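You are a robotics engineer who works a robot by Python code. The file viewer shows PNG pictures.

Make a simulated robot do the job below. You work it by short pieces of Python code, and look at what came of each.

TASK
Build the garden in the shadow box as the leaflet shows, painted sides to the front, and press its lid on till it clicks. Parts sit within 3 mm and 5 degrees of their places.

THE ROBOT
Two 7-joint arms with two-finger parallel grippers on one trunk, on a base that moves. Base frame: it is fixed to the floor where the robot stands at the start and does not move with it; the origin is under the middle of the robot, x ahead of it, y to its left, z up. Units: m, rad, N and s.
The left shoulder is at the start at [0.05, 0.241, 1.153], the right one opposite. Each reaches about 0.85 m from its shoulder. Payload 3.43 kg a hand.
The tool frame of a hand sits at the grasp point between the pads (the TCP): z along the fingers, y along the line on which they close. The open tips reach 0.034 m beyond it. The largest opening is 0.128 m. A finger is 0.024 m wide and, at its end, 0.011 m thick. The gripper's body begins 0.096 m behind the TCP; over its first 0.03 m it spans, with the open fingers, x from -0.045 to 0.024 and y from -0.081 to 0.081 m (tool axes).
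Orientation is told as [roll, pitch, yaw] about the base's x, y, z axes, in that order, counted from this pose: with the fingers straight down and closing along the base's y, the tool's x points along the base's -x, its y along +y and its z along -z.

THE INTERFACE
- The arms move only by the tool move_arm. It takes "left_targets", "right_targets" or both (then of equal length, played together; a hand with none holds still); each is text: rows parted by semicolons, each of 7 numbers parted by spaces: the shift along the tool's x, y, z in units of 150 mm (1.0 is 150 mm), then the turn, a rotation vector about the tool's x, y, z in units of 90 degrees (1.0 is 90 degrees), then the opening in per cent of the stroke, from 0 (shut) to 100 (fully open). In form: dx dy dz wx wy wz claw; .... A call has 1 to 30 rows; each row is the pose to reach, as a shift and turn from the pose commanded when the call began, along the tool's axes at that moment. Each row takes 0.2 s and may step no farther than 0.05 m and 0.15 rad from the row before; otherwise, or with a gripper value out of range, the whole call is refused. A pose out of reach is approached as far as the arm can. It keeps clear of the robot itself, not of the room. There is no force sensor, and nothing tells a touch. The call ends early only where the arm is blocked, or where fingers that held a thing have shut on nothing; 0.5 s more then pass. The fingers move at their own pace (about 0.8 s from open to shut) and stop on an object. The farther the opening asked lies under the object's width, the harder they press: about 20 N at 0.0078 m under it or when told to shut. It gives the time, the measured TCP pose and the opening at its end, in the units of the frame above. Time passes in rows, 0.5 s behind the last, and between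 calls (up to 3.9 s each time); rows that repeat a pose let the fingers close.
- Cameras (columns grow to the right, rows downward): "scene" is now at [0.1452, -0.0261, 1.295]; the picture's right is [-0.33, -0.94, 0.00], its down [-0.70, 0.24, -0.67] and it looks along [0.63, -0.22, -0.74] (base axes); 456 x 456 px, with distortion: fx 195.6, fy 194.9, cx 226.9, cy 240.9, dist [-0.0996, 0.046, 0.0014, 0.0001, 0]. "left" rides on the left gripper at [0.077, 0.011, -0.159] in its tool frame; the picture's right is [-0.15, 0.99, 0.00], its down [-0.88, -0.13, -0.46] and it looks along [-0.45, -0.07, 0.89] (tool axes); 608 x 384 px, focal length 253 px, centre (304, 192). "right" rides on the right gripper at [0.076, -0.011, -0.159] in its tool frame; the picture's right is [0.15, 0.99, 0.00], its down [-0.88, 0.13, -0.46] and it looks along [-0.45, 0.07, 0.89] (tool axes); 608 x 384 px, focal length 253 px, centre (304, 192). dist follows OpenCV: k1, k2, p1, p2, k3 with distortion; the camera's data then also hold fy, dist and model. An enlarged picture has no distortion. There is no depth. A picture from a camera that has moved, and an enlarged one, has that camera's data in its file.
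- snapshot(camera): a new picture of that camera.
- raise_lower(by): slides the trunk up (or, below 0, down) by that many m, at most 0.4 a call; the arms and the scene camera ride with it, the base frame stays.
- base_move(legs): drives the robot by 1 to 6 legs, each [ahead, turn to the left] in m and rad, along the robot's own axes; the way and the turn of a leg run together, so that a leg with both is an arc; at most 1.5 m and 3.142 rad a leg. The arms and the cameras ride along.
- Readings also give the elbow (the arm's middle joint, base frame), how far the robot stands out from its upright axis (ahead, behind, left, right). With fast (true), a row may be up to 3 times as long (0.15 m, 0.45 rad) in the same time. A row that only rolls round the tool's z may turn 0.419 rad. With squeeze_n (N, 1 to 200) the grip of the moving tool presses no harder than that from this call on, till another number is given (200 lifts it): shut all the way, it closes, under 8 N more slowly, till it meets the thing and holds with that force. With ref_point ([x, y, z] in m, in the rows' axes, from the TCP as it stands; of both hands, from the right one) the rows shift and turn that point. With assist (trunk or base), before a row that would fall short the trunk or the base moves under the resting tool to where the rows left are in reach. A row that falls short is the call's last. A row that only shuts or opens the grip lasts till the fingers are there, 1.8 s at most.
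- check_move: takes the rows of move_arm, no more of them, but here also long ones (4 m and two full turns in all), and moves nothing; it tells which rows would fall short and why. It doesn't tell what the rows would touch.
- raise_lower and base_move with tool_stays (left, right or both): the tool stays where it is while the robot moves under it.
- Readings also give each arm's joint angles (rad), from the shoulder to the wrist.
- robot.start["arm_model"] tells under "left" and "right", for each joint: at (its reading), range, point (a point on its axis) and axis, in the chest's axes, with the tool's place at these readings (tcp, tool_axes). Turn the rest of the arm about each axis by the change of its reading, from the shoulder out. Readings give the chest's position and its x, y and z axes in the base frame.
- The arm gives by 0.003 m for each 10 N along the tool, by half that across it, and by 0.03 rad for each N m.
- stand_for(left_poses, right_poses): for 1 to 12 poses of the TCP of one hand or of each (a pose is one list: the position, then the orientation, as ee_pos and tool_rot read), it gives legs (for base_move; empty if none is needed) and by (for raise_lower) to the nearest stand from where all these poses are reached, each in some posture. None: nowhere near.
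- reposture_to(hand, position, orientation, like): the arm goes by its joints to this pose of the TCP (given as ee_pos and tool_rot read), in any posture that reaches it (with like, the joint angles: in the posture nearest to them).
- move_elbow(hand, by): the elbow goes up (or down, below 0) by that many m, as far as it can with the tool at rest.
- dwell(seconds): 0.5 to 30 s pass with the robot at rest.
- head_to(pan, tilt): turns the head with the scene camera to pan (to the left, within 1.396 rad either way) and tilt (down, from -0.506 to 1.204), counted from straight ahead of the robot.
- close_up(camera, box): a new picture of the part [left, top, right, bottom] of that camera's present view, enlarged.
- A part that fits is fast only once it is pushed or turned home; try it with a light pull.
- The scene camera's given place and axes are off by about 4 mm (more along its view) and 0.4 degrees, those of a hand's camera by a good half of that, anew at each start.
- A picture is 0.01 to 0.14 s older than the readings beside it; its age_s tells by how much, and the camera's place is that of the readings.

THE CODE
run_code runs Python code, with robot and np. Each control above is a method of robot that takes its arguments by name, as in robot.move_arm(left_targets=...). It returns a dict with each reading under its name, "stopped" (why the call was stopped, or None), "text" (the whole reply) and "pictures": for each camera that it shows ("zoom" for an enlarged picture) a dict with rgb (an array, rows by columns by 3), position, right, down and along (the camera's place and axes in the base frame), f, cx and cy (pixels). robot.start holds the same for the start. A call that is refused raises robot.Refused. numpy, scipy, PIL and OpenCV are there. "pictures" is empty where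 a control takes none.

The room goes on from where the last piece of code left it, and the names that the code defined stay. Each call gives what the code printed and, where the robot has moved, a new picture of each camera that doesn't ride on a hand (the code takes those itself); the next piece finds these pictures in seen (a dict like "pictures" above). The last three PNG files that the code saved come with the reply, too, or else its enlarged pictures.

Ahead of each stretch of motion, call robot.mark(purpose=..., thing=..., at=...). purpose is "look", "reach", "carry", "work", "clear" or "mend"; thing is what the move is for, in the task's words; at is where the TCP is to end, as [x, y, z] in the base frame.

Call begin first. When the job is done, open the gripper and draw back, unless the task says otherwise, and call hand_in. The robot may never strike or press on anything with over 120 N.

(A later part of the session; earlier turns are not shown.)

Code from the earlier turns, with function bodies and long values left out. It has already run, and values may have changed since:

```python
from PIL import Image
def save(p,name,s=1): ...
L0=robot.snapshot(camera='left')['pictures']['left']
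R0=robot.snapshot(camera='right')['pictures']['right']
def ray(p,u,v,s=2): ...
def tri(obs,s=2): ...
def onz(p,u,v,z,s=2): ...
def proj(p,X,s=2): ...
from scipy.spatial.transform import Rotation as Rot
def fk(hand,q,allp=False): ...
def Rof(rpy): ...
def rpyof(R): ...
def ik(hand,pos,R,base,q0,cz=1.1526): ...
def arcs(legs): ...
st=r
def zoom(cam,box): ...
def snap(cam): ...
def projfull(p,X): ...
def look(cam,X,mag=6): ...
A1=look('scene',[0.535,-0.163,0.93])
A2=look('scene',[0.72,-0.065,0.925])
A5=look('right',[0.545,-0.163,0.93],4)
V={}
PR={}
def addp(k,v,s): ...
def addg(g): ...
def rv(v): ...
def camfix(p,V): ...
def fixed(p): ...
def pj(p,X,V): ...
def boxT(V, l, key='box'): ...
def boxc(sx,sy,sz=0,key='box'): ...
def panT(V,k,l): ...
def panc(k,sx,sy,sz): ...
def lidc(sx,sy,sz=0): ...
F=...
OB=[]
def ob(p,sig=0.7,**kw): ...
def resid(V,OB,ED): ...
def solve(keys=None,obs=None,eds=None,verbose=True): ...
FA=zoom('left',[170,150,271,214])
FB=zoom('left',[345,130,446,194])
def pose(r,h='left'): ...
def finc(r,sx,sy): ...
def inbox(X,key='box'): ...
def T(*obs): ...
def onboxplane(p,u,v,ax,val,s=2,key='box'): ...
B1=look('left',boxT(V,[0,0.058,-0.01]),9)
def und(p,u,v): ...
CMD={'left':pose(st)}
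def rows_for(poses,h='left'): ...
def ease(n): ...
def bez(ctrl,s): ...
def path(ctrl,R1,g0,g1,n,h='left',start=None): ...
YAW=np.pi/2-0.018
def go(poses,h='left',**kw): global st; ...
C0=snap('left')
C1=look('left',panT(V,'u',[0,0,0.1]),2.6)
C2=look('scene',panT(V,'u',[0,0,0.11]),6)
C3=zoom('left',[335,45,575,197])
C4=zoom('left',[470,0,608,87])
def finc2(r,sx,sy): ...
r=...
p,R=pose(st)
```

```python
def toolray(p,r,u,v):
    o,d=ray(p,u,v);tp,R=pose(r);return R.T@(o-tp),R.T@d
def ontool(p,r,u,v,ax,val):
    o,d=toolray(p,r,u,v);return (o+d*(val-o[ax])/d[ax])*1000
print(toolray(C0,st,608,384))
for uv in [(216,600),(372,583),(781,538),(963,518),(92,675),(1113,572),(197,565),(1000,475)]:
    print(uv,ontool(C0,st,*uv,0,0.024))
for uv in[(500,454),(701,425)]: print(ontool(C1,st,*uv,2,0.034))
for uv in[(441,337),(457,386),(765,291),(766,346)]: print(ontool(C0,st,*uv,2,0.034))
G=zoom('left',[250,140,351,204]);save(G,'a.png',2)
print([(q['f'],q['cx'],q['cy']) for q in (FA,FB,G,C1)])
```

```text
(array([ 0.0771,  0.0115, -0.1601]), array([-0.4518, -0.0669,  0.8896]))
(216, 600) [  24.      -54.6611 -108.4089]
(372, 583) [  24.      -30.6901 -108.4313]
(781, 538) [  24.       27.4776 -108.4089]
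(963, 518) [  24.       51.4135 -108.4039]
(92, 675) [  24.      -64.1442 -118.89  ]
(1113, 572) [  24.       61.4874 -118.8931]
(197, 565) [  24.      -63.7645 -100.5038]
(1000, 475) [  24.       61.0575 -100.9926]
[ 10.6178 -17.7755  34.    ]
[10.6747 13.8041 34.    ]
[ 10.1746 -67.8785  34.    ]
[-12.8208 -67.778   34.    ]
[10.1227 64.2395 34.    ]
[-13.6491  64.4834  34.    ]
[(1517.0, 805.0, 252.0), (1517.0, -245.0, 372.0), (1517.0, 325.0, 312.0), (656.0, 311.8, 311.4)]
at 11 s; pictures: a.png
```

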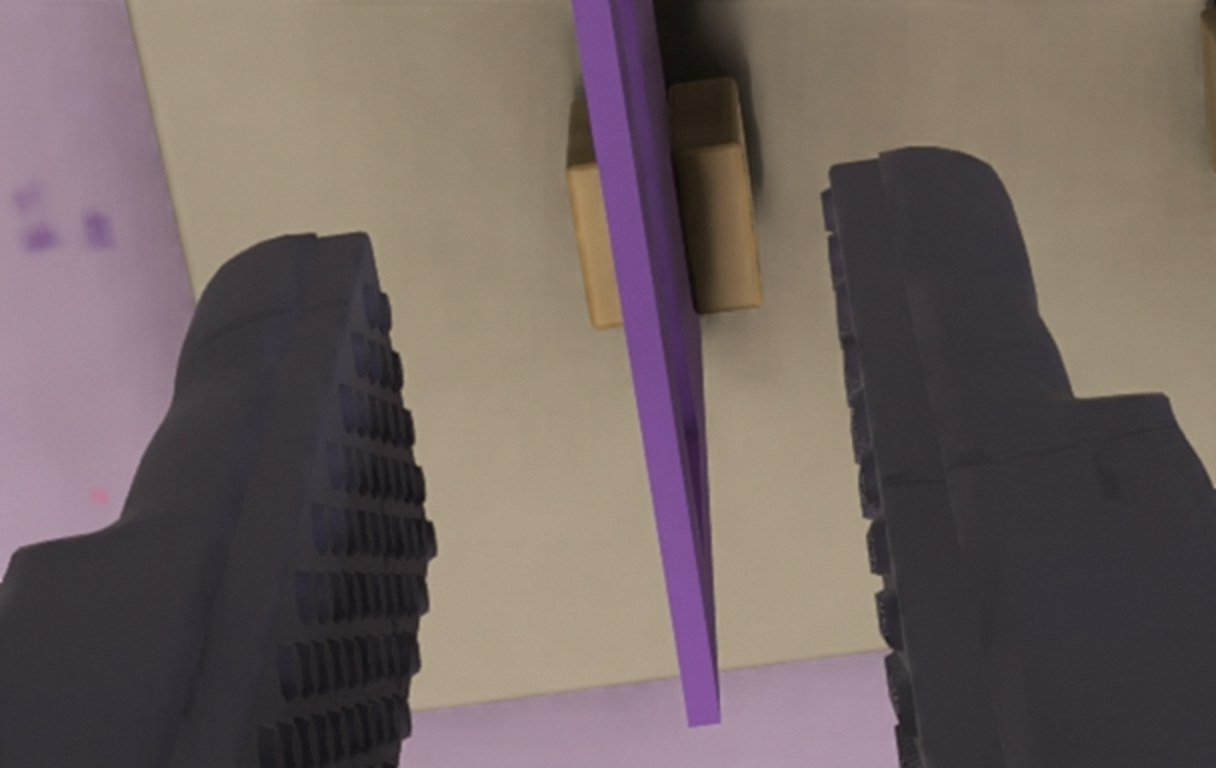

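```python
def camrel(p,r,h='left'):
    tp,R=pose(r,h);Rc=np.array([p['right'],p['down'],p['along']]).T
    return R.T@(p['position']-tp),R.T@Rc
print(camrel(L0,robot.start),camrel(C0,st),camrel(R0,robot.start,'right'),camrel(snap('right'),st,'right'),sep='\n')
print(A5['position'],snap('right')['position'])
MT=np.array([0.0769,0.0111,-0.1598])
MR=Rot.from_matrix([camrel(L0,robot.start)[1],camrel(C0,st)[1]]).mean().as_matrix()
def toolof(p):
    Rc=np.array([p['right'],p['down'],p['along']]).T;R=Rc@MR.T;return np.array(p['position'])-R@MT,R
def finc3(pic,g,sx,sy):
    p,R=toolof(pic);return lambda V:p+R@((V['fin']+[0,g/2-0.064,0])*[sx,sy,1])
OB[:]=[o for o in OB if o[4]!='fin']
addp('fin',[0.012,0.0648,0.034],[0.001,0.0005,0.0005])
for p,g,sx,sy,uv in[(FA,.128,1,-1,(606,212)),(FA,.128,-1,-1,(703,521)),(FB,.128,1,1,(450,178)),(FB,.128,-1,1,(452,511)),(G,.0292,1,-1,(368,231)),(G,.0292,1,1,(828,166))]:
    OB.append((p,finc3(p,g,sx,sy),np.array(uv)/2,1.2,'fin'))
for k in V:
    if k.startswith('g_'): PR[k][1][:3]=0.0008
solve()
for o,r in zip(OB,resid(V,OB,[])):
    if np.abs(r).max()>1.6: print(o[0].get('g'),o[4],r)
def tooltrue(p):
    tp,R=toolof(p);g=V['g_'+p['g']];Rg=rv(g[3:]);c=np.array(p['position'])
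    return c+g[:3]+Rg@(tp-c),Rg@R
tp,R=tooltrue(C1);print(tp,rpyof(R),panT(V,'u',[0,0,V['pd'][2]]))
```

```text
(array([ 0.077 ,  0.0085, -0.1599]), array([[-0.1473, -0.8799, -0.4516],
       [ 0.989 , -0.1315, -0.0664],
       [-0.0009, -0.4565,  0.8897]]))
(array([ 0.0771,  0.0115, -0.1601]), array([[-0.1475, -0.8799, -0.4517],
       [ 0.989 , -0.1313, -0.0669],
       [-0.0005, -0.4566,  0.8896]]))
(array([ 0.077 , -0.0114, -0.1598]), array([[ 0.1448, -0.8792, -0.454 ],
       [ 0.9894,  0.1289,  0.066 ],
       [ 0.0003, -0.4588,  0.8885]]))
(array([ 0.0765, -0.013 , -0.1595]), array([[ 0.146 , -0.8798, -0.4525],
       [ 0.9892,  0.1303,  0.0659],
       [ 0.0009, -0.4573,  0.8893]]))
[ 0.2033 -0.4442  1.4545] [ 0.2033 -0.4442  1.4545]
rms 0.4822840843179217
m_scene [-0.0014  0.0063 -0.0003 -0.0045 -0.0005  0.007 ] +- [0.0009 0.001  0.001  0.0014 0.0015 0.0014]
m_left [ 0.0018 -0.0014  0.0024  0.0007  0.0009 -0.0005] +- [0.0003 0.0004 0.0007 0.0014 0.0015 0.001 ]
m_right [ 0.0019  0.0016  0.0014  0.0029  0.0021 -0.0009] +- [0.001  0.001  0.0013 0.0017 0.0016 0.0017]
g_s0 [-0.0002 -0.0001  0.0002 -0.0002  0.0005  0.0001] +- [0.0006 0.0006 0.0006 0.0013 0.0013 0.0012]
g_s1 [-0.0003  0.0001 -0.0001  0.0011  0.0003 -0.0005] +- [0.0006 0.0007 0.0007 0.0014 0.0013 0.0013]
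g_s2 [ 0.     -0.     -0.0003  0.0002 -0.0001 -0.0002] +- [0.0005 0.0006 0.0006 0.0012 0.0012 0.0011]
g_r0 [-0.0001 -0.0001 -0.0002 -0.0007  0.0008 -0.0001] +- [0.0007 0.0007 0.0007 0.0016 0.0016 0.0016]
g_l0 [-0.      0.0003 -0.     -0.0003  0.0001  0.0004] +- [0.0007 0.0007 0.0007 0.0015 0.0014 0.0015]
g_l2 [ 0.0005  0.0002  0.0006  0.0009 -0.0015 -0.0012] +- [0.0006 0.0006 0.0006 0.0013 0.0014 0.0012]
g_r2 [ 0.0007  0.0002  0.0003  0.0013 -0.0003  0.0009] +- [0.0007 0.0007 0.0007 0.0015 0.0015 0.0015]
tz [0.8509] +- [0.0012]
box [ 0.5379 -0.1623 -0.0174] +- [0.0006 0.0005 0.0016]
bd [0.0573 0.1361 0.1132] +- [0.0002 0.0003 0.0004]
pd [0.0029 0.1238 0.0994] +- [0.0001 0.0002 0.0003]
pang [ 0.6597 -0.0645 -0.0171 -0.0039] +- [0.0007 0.0006 0.0018 0.0021]
panp [ 0.7348 -0.0658 -0.017  -0.0024] +- [0.0008 0.0006 0.0019 0.003 ]
panu [ 0.81   -0.067  -0.018  -0.0042] +- [0.0009 0.0007 0.002  0.0031]
lid [ 0.706  -0.2753 -0.0156  0.0122] +- [0.0009 0.0007 0.0024 0.0005]
ld [0.0568 0.1363 0.007 ] +- [0.0003 0.0004 0.005 ]
fin [0.0118 0.0648 0.0338] +- [0.0001 0.0001 0.0005]
g_l3 [-0.0005 -0.0006 -0.0004 -0.0008  0.0001  0.0008] +- [0.0007 0.0006 0.0006 0.0015 0.0016 0.0013]
g_s3 [ 0.      0.0001 -0.0001 -0.0001  0.0005 -0.0001] +- [0.0006 0.0007 0.0007 0.0014 0.0013 0.0013]
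l2 uRf [-0.152   1.6837]
l3 gLbb [-0.1067  1.9031]
[ 0.8078 -0.0664  1.0444] [0.0018 0.0017 1.5547] [ 0.8095 -0.067   0.9503]
at 11 s; pictures: none, as the robot has not moved
```

```python
def along(pts,R1,g0,g1,step=0.03,h='left',gs=(0,1),rs=(0,1)):
    p0,R0_=CMD[h];pts=np.array([p0]+list(pts));d=np.r_[0,np.cumsum(np.linalg.norm(np.diff(pts,axis=0),axis=1))]
    n=max(2,int(np.ceil(d[-1]/step)));w=Rot.from_matrix(R0_.T@R1).as_rotvec();out=[]
    for s in ease(n):
        sg=np.clip((s-gs[0])/(gs[1]-gs[0]),0,1);sr=np.clip((s-rs[0])/(rs[1]-rs[0]),0,1)
        out.append((np.array([np.interp(s*d[-1],d,pts[:,i]) for i in range(3)]),R0_@rv(w*sr),g0+(g1-g0)*sg))
    return out
def bz(*c): return [bez(c,s) for s in np.linspace(0,1,60)]
RG=Rof([0,0,YAW])
tgt=np.array([0.8106,-0.0675,0.9738])
pp=along([tgt],RG,22,22,0.016);pp+=[(tgt,RG,0)]
r=go(pp)
D1=look('left',panT(V,'u',[0,-0.03,0.1]),3);D2=look('scene',panT(V,'u',[0,0,0.08]),6)
save(D1,'a.png',2);save(D2,'b.png',2);print(toolof(D1)[0],rpyof(toolof(D1)[1]))
```

```text
stopped None t 13.0 pos [ 0.8103 -0.0669  0.9735] rot [0.0, 0.001, 1.552] gap 0.0021
 err mm [-0.3  0.6 -0.3] rot err [-0.001   0.     -0.0008] elbow [0.6409, 0.1734, 1.2724] q [1.901, 0.929, -2.115, 1.384, -1.318, 1.342, -0.559] chest [0.1589, -0.0537, 1.2176] [0.1582, -0.055, -0.659]
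[ 0.8096 -0.0668  0.9733] [0.0013 0.0018 1.5538]
at 13 s; pictures: scene, a.png, b.png
```

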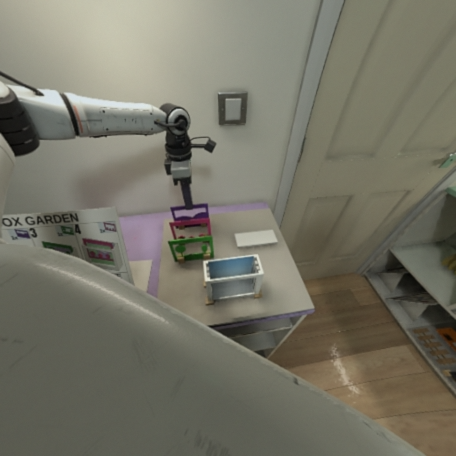

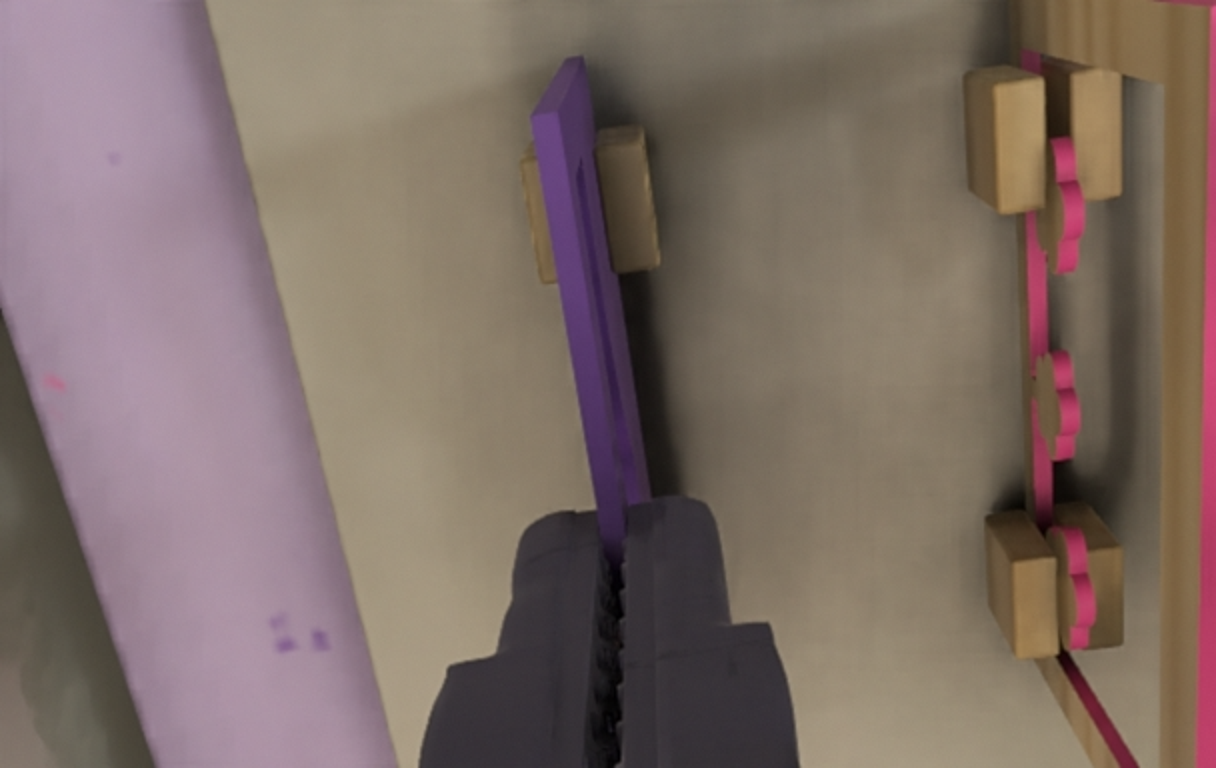

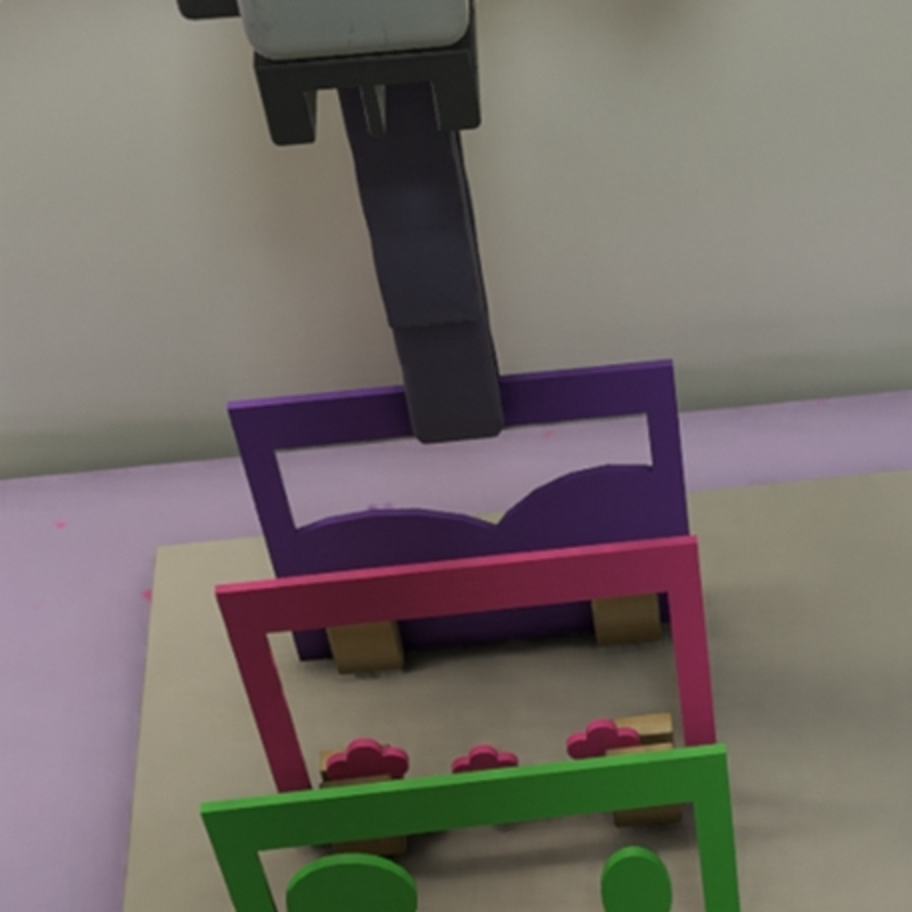

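```python
SLOT={'u':0.0174,'g':0.0013,'p':-0.0147}
s=boxT(V,[SLOT['u'],0,0]);print(s)
p0=CMD['left'][0]
e=np.array([s[0]+0.0008,s[1]-0.0004,p0[2]+V['bd'][2]+0.004])
a=p0+[0,0,0.035]
pts=[a]+bz(a,[p0[0],p0[1],1.13],[p0[0]-0.02,p0[1]-0.015,1.13],[e[0]+0.01,e[1],1.125],e)
pp=along(pts,RG,0,0,0.02)
for p,_,_ in pp: print(p, round(p[2]-p0[2]+0.851,4))
bad=[p for p,_,_ in pp if 0.6<p[0]<0.765 and p[2]-p0[2]+0.851<0.965]
assert not bad
robot.mark(purpose='carry',thing='purple hills panel',at=[float(e[0]),float(e[1]),1.0])
r=go(pp)
E1=look('left',boxT(V,[0.005,-0.058,0.0]),6);E2=look('scene',boxT(V,[0.015,0,0.01]),5);E3=look('right',boxT(V,[0.015,0,0.03]),4)
save(E1,'a.png',2);save(E2,'b.png',2);save(E3,'c.png',2);print(toolof(E1)[0],rpyof(toolof(E1)[1]))
```

```text
[ 0.5553 -0.1626  0.9641]
[ 0.8106 -0.0675  0.9799] 0.8571
[ 0.8106 -0.0675  0.9903] 0.8675
[ 0.8106 -0.0675  1.0043] 0.8815
[ 0.8105 -0.0676  1.0216] 0.8988
[ 0.8096 -0.0681  1.0417] 0.9189
[ 0.8064 -0.0698  1.0638] 0.941
[ 0.7977 -0.0739  1.0859] 0.9631
[ 0.7805 -0.0813  1.1032] 0.9804
[ 0.7577 -0.0906  1.1131] 0.9903
[ 0.7329 -0.1003  1.118 ] 0.9952
[ 0.7077 -0.11    1.1199] 0.9971
[ 0.6828 -0.1194  1.12  ] 0.9972
[ 0.6587 -0.1282  1.1189] 0.9961
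[ 0.636  -0.1365  1.1168] 0.994
[ 0.615  -0.1439  1.1139] 0.9911
[ 0.5963 -0.1504  1.1103] 0.9875
[ 0.5804 -0.1558  1.1062] 0.9834
[ 0.5679 -0.1599  1.1014] 0.9786
[ 0.5595 -0.1623  1.096 ] 0.9732
[ 0.5561 -0.163   1.091 ] 0.9682
stopped None t 17.4 pos [ 0.5553 -0.1622  1.0903] rot [0.0, 0.001, 1.552] gap 0.0017
 err mm [-0.7979  0.8385 -0.7032] rot err [-0.001   0.     -0.0008] elbow [0.6203, 0.1308, 1.3584] q [2.218, 0.707, -1.958, 2.025, -1.108, 1.424, 0.257] chest [0.1589, -0.0538, 1.2177] [0.1582, -0.055, -0.659]
[ 0.5551 -0.1622  1.0915] [ 0.001  -0.0001  1.5509]
at 17 s; pictures: scene, a.png, b.png, c.png
```

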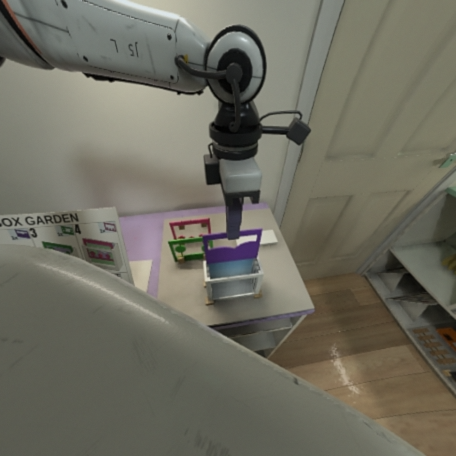

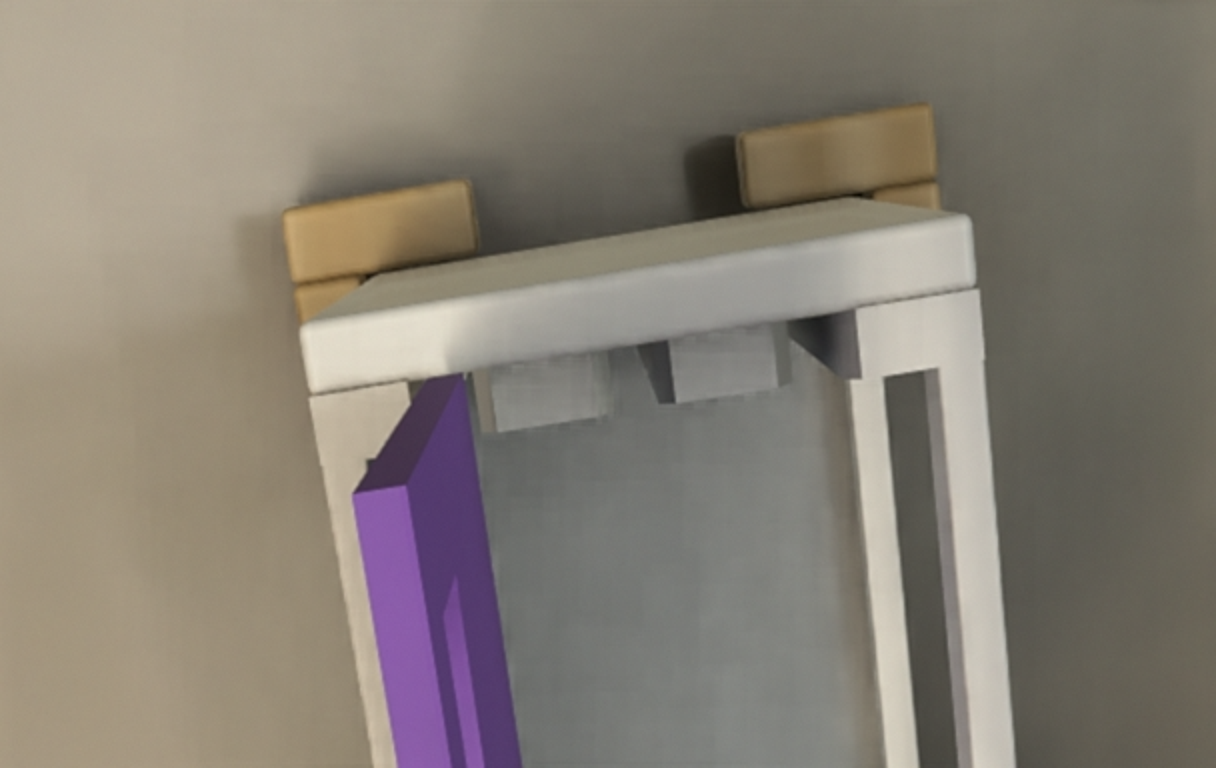

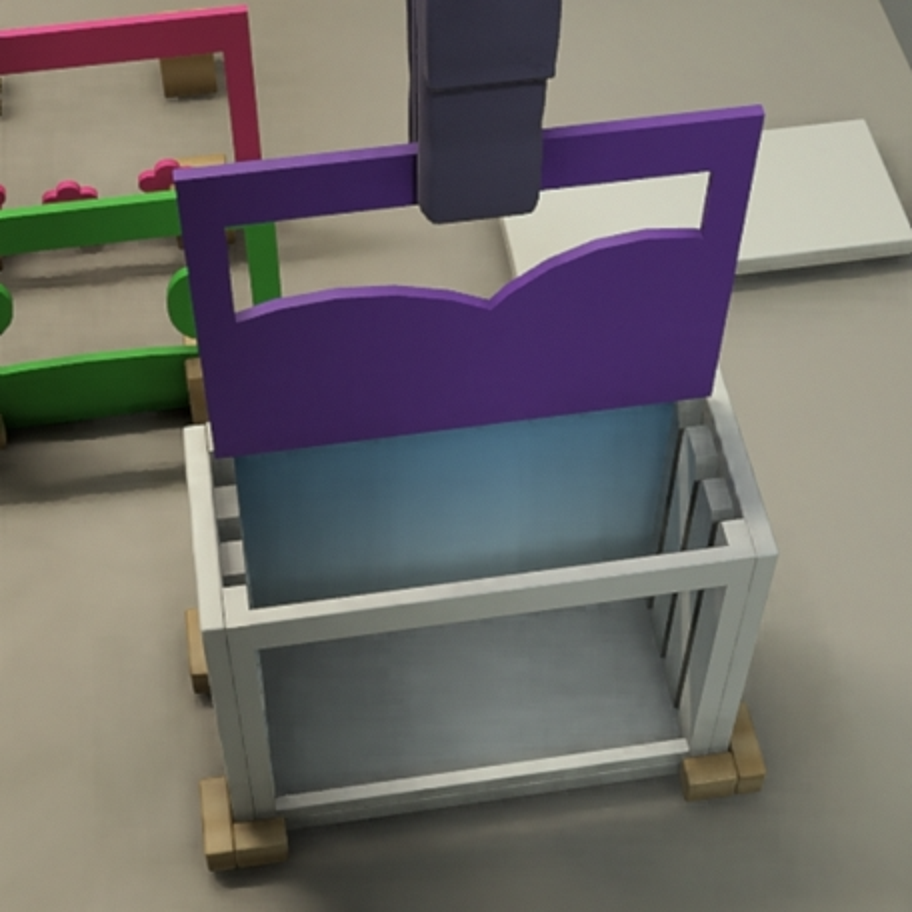

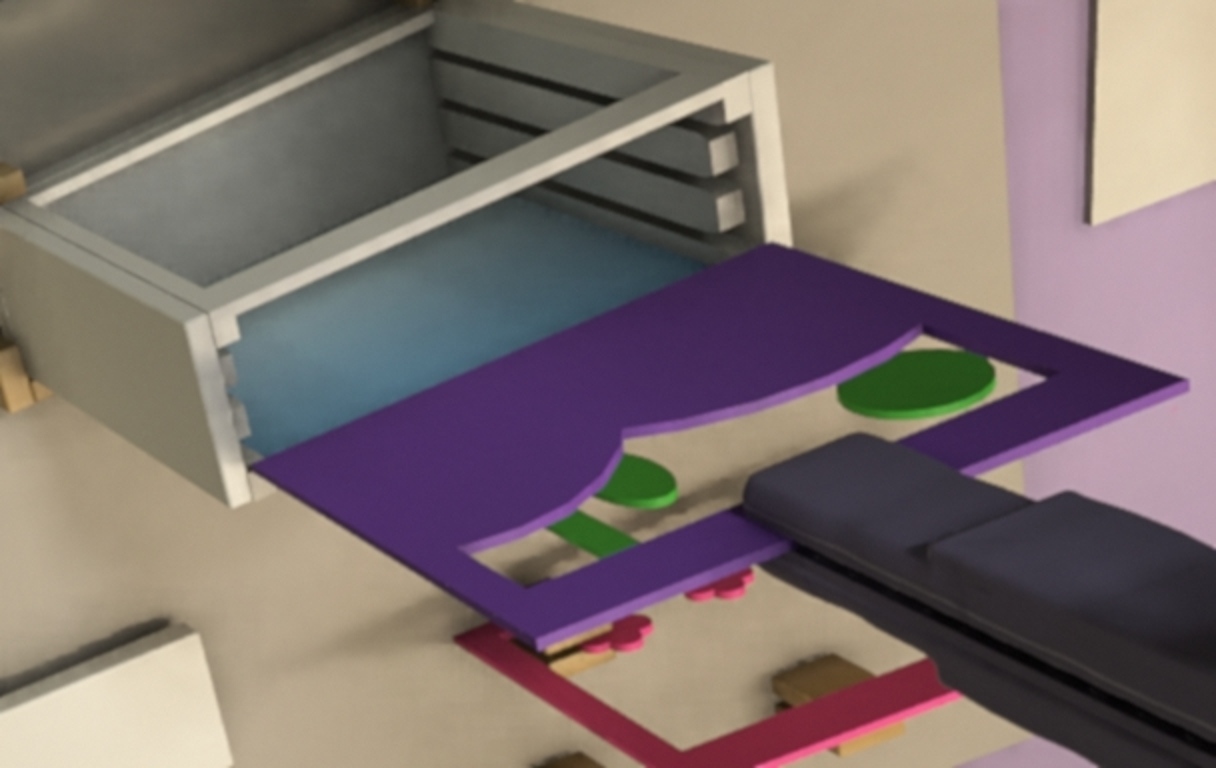

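```python
addp('held',[0.0174,0,0.004,0,0,0],[.02,.02,.02,.1,.1,.1])
addp('bi',[0.0626,0.0207,-0.0177],0.002)
def heldL(V,l): h=V['held'];return h[:3]+np.array(l)@rv(h[3:]).T
def heldc(sx,sy,sz): return lambda V: boxT(V,heldL(V,[sx*V['pd'][0]/2,sy*V['pd'][1]/2,sz*V['pd'][2]]))
for s_,sy in(('L',1),('R',-1)):
    F['h'+s_]=heldc(1,sy,1);F['h'+s_+'f']=heldc(-1,sy,1);F['h'+s_+'b']=heldc(-1,sy,0);F['h'+s_+'bb']=heldc(1,sy,0)
    F['iF'+s_]=lambda V,sy=sy: boxT(V,[-V['bd'][0]/2,sy*V['bi'][0],0])
    F['iB'+s_]=lambda V,sy=sy: boxT(V,[V['bd'][0]/2,sy*V['bi'][0],0])
    F['rB'+s_]=lambda V,sy=sy: boxT(V,[V['bi'][1],sy*V['bi'][0],0])
    F['rF'+s_]=lambda V,sy=sy: boxT(V,[V['bi'][2],sy*V['bi'][0],0])
for p,g in((E1,'l4'),(E2,'s4'),(E3,'r4')): p['g']=g;addg(g)
B1['g']='l2'
ob(B1,1.5,FL=(505,55),BL=(867,529),iFL=(458,102),iBL=(824,575),rFL=(525,195),rBL=(772,511))
ob(A1,rFL=(163,427),rBL=(148,263),rFR=(791,345),rBR=(741,189),iFL=(165,476),iFR=(805,388),iBL=(142,229),iBR=(733,155))
ob(E1,BR=(299,323),FR=(971,212),hRb=(464,374),hRbb=(427,379),hR=(353,493),hRf=(407,486),iBR=(308,396),iFR=(978,289),rBR=(407,382),rFR=(855,308))
ob(E2,FL=(201,630),FR=(777,555),BL=(183,427),hLb=(216,458),hRb=(712,395),hLf=(175,181),hL=(174,170),hRf=(764,114),hR=(761,104),iFL=(224,628),iFR=(755,557))
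ob(E3,FL=(773,61),FR=(183,323),BR=(231,507),hRb=(252,467),hLb=(772,242),hRf=(536,640),hR=(539,649),hLf=(1187,380),hL=(1190,388))
solve(verbose=False)
def rep():
    for k in('box','bd','pd','bi','tz','held'): print(k,np.round(V[k]*1000,2))
    for sy in(1,-1): print('bottom',heldL(V,[0,sy*V['pd'][1]/2,0])*1000,'top',heldL(V,[0,sy*V['pd'][1]/2,V['pd'][2]])*1000)
rep()
for o,r in zip(OB,resid(V,OB,[])):
    if np.abs(r).max()>1.6 or o[0].get('g')=='l4': print(o[0].get('g'),o[4],r)
a=look('left',boxT(V,[0.0174,-0.061,0.0]),16);b=look('scene',boxT(V,[0.0174,0.061,0.0]),18);c=look('scene',boxT(V,[0.0174,-0.061,0.0]),18)
save(a,'a.png',1);save(b,'b.png',1);save(c,'c.png',1)
```

```text
box [ 537.71 -161.84  -18.04]
bd [ 57.56 136.28 113.19]
pd [  2.94 123.67  99.29]
bi [ 62.46  20.45 -18.34]
tz [852.02]
held [16.73 -0.8   4.85  0.87  1.2   2.6 ]
bottom [16.5733 61.0333  4.9037] top [ 16.6928  60.9467 104.1955]
bottom [ 16.8942 -62.6353   4.7955] top [ 17.0136 -62.7218 104.0873]
l3 gLbb [-0.2198  1.7682]
l4 BR [0.1007 1.436 ]
l4 FR [0.0082 1.5174]
l4 hRb [-1.2578 -0.8743]
l4 hRbb [ 0.688  -0.3754]
l4 hR [0.5096 0.5889]
l4 hRf [-0.6258 -0.5478]
l4 iBR [2.5274 0.3002]
l4 iFR [-0.7845 -0.9461]
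l4 rBR [-0.2677 -0.8003]
l4 rFR [-0.1419 -0.2635]
r4 FL [-1.6852  0.2822]
r4 hL [-1.0567  1.7771]
at 17 s; pictures: a.png, b.png, c.png
```

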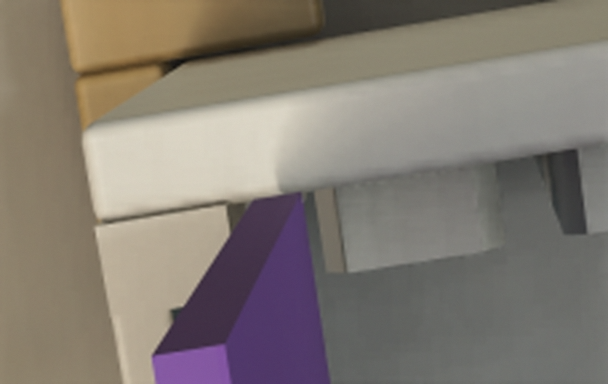

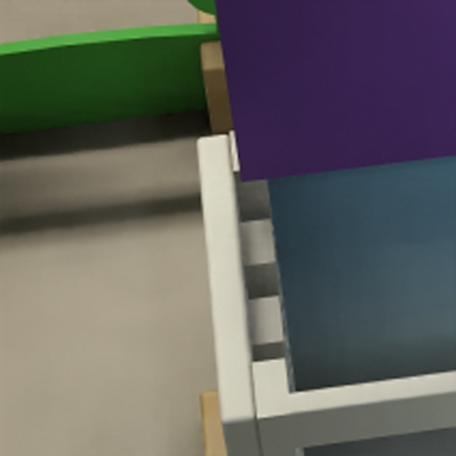

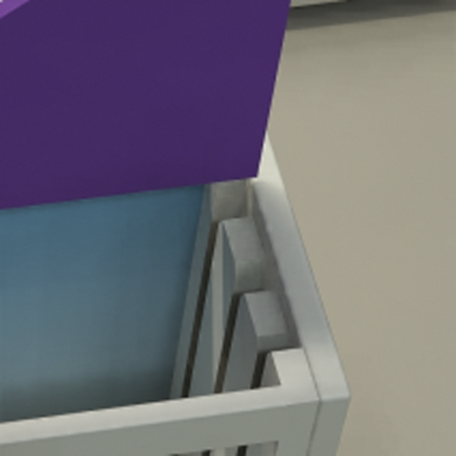

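```python
p0=CMD['left'][0]
RI=Rof([-0.0005,-0.001,YAW-0.002])
r=go([(p0+[0.0004,0.0006,-0.002],RI,0),(p0+[0.0004,0.00085,-0.0038],RI,0)])
def trio(k,name='a.png'):
    a=look('left',boxT(V,[SLOT[k],-0.061,0.0]),16);b=look('scene',boxT(V,[SLOT[k],0.061,0.0]),18);c=look('scene',boxT(V,[SLOT[k],-0.061,0.0]),18);d=look('right',boxT(V,[SLOT[k],0.061,0.0]),14)
    im=Image.new('RGB',(1216,840));im.paste(Image.fromarray(a['rgb']),(0,0));im.paste(Image.fromarray(d['rgb']),(608,0));im.paste(Image.fromarray(b['rgb']),(0,384));im.paste(Image.fromarray(c['rgb']),(608,384));im.save(name)
    print('tool by cam',toolof(a)[0],rpyof(toolof(a)[1]));return a,b,c,d
t3=trio('u')
```

```text
stopped None t 18.0 pos [ 0.5547 -0.1608  1.0864] rot [0.0, 0.002, 1.552] gap 0.0017
 err mm [-1.7979  1.3885 -0.8032] rot err [-0.003   0.0006  0.0012] elbow [0.6251, 0.1292, 1.3613] q [2.213, 0.714, -1.962, 2.035, -1.119, 1.415, 0.26] chest [0.1589, -0.0538, 1.2177] [0.1582, -0.055, -0.659]
tool by cam [ 0.5559 -0.1622  1.0858] [0.0013 0.0037 1.5516]
at 18 s; pictures: scene, a.png
```

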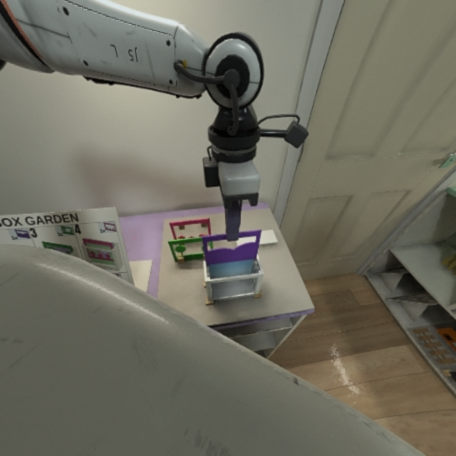

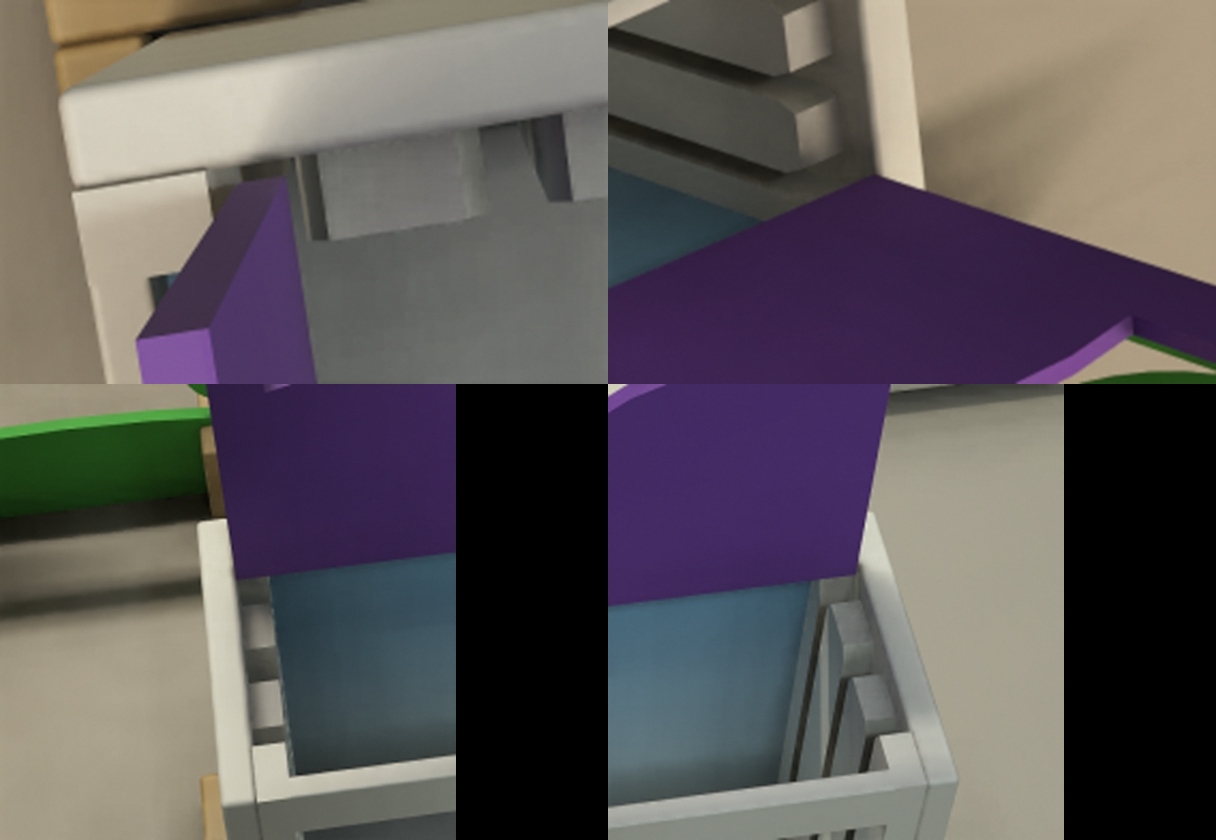

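```python
p0=CMD['left'][0]
r=go([(p0+[0.0001,-0.0005,z],RI,0) for z in(-0.001,-0.003,-0.006,-0.009)])
t3=trio('u')
```

```text
stopped None t 19.1 pos [ 0.556  -0.1619  1.0767] rot [0.002, 0.001, 1.552] gap 0.0017
 err mm [-0.5979  0.7885 -1.5032] rot err [-0.002   0.0025  0.0012] elbow [0.6218, 0.1301, 1.3545] q [2.196, 0.71, -1.97, 2.04, -1.138, 1.4, 0.265] chest [0.1589, -0.0537, 1.2177] [0.1582, -0.055, -0.659]
tool by cam [ 0.5556 -0.1619  1.0775] [0.0018 0.0014 1.5516]
at 19 s; pictures: scene, a.png
```

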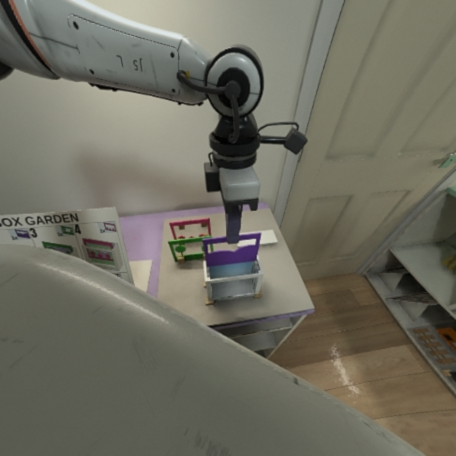

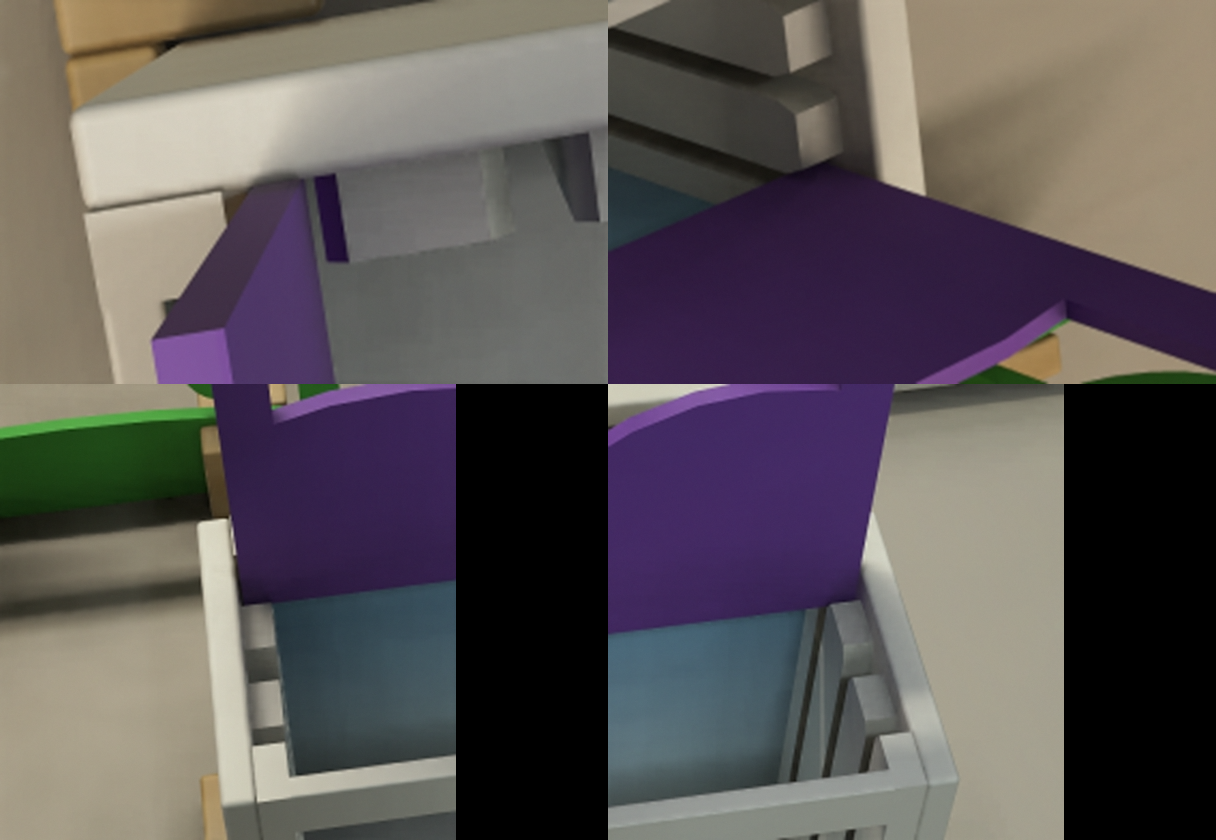

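```python
p0=CMD['left'][0]
r=go(along([[p0[0],p0[1],1.0012]],RI,0,0,0.0085))
a=look('left',boxT(V,[0.005,-0.058,0.0]),4);b=look('scene',boxT(V,[0,0,-0.03]),5.5)
save(a,'a.png',2);save(b,'b.png',2);print(toolof(a)[0],rpyof(toolof(a)[1]))
```

```text
stopped None t 21.6 pos [ 0.5568 -0.1612  1.0011] rot [0.0, 0.001, 1.552] gap 0.0017
 err mm [ 0.2021  1.4885 -0.1   ] rot err [-0.002   0.0005  0.0012] elbow [0.6323, 0.1126, 1.3309] q [2.077, 0.689, -2.082, 2.091, -1.306, 1.239, 0.326] chest [0.1587, -0.0556, 1.2168] [0.1582, -0.055, -0.659]
[ 0.5552 -0.1628  1.0012] [0.001  0.0013 1.5513]
at 22 s; pictures: scene, a.png, b.png
```

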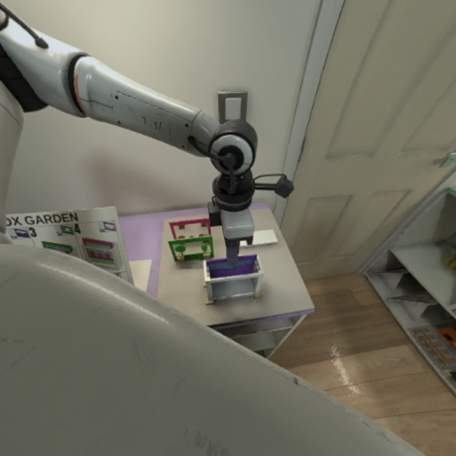

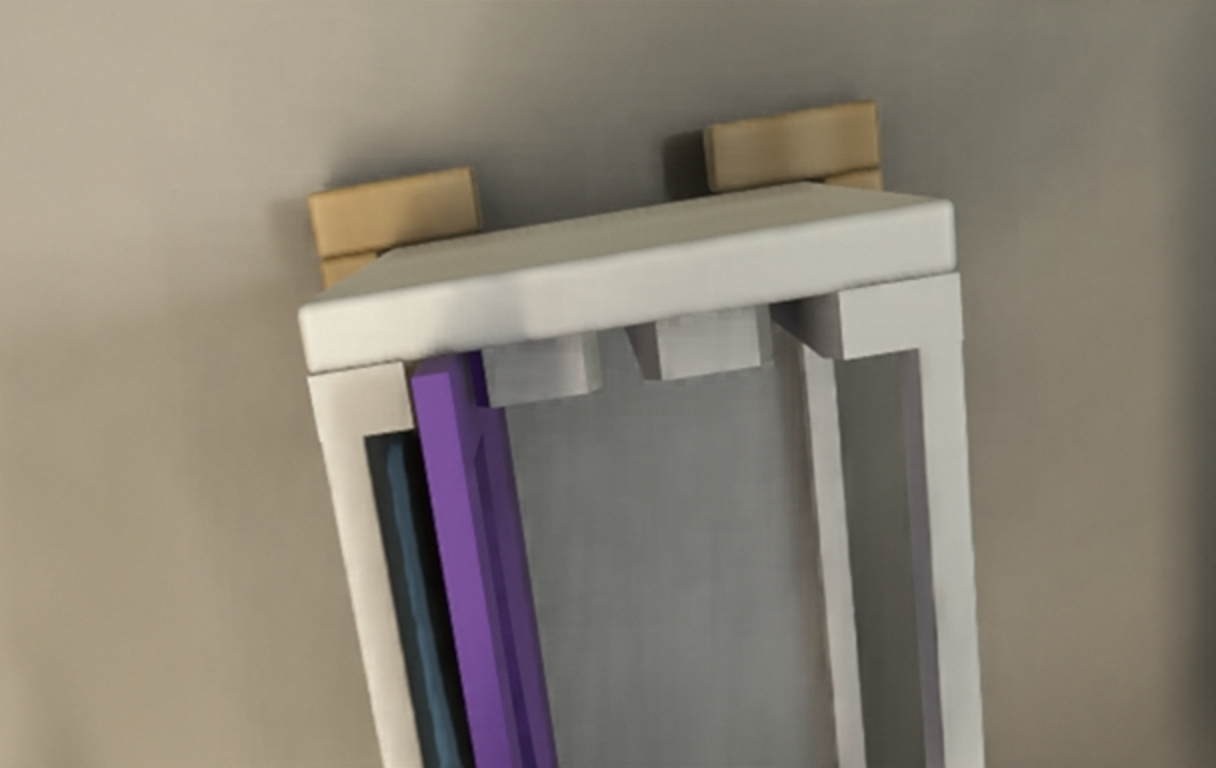

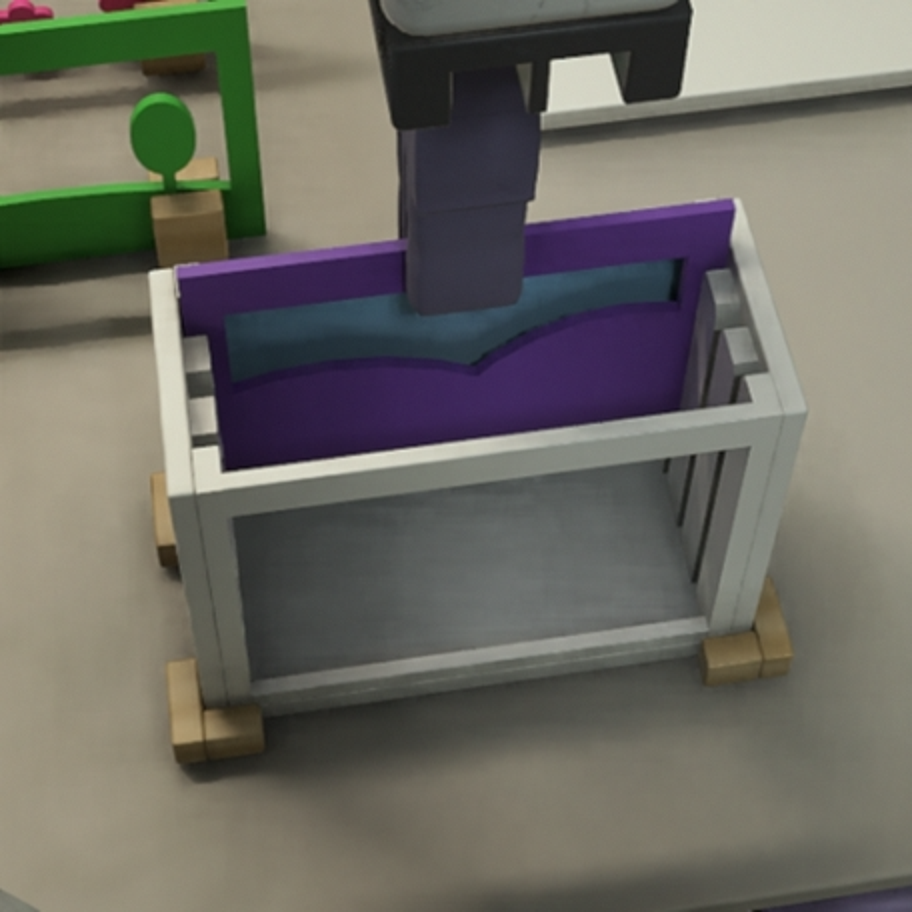

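```python
p0=CMD['left'][0]
robot.mark(purpose='clear',thing='purple hills panel',at=[float(x) for x in p0])
r=go([(p0,RI,18)])
a=look('left',boxT(V,[0.005,-0.058,0.0]),4);b=look('scene',boxT(V,[0,0,-0.03]),5.5);c=look('right',boxT(V,[0,0,-0.03]),4.5)
save(a,'a.png',2);save(b,'b.png',2);save(c,'c.png',2)
```

```text
stopped None t 22.3 pos [ 0.5568 -0.1612  1.001 ] rot [0.0, 0.001, 1.552] gap 0.0229
 err mm [ 0.2021  1.4885 -0.2   ] rot err [-0.002   0.0005  0.0012] elbow [0.6352, 0.1112, 1.3303] q [2.077, 0.689, -2.082, 2.091, -1.307, 1.239, 0.326] chest [0.1587, -0.0555, 1.2168] [0.1582, -0.055, -0.659]
at 22 s; pictures: scene, a.png, b.png, c.png
```

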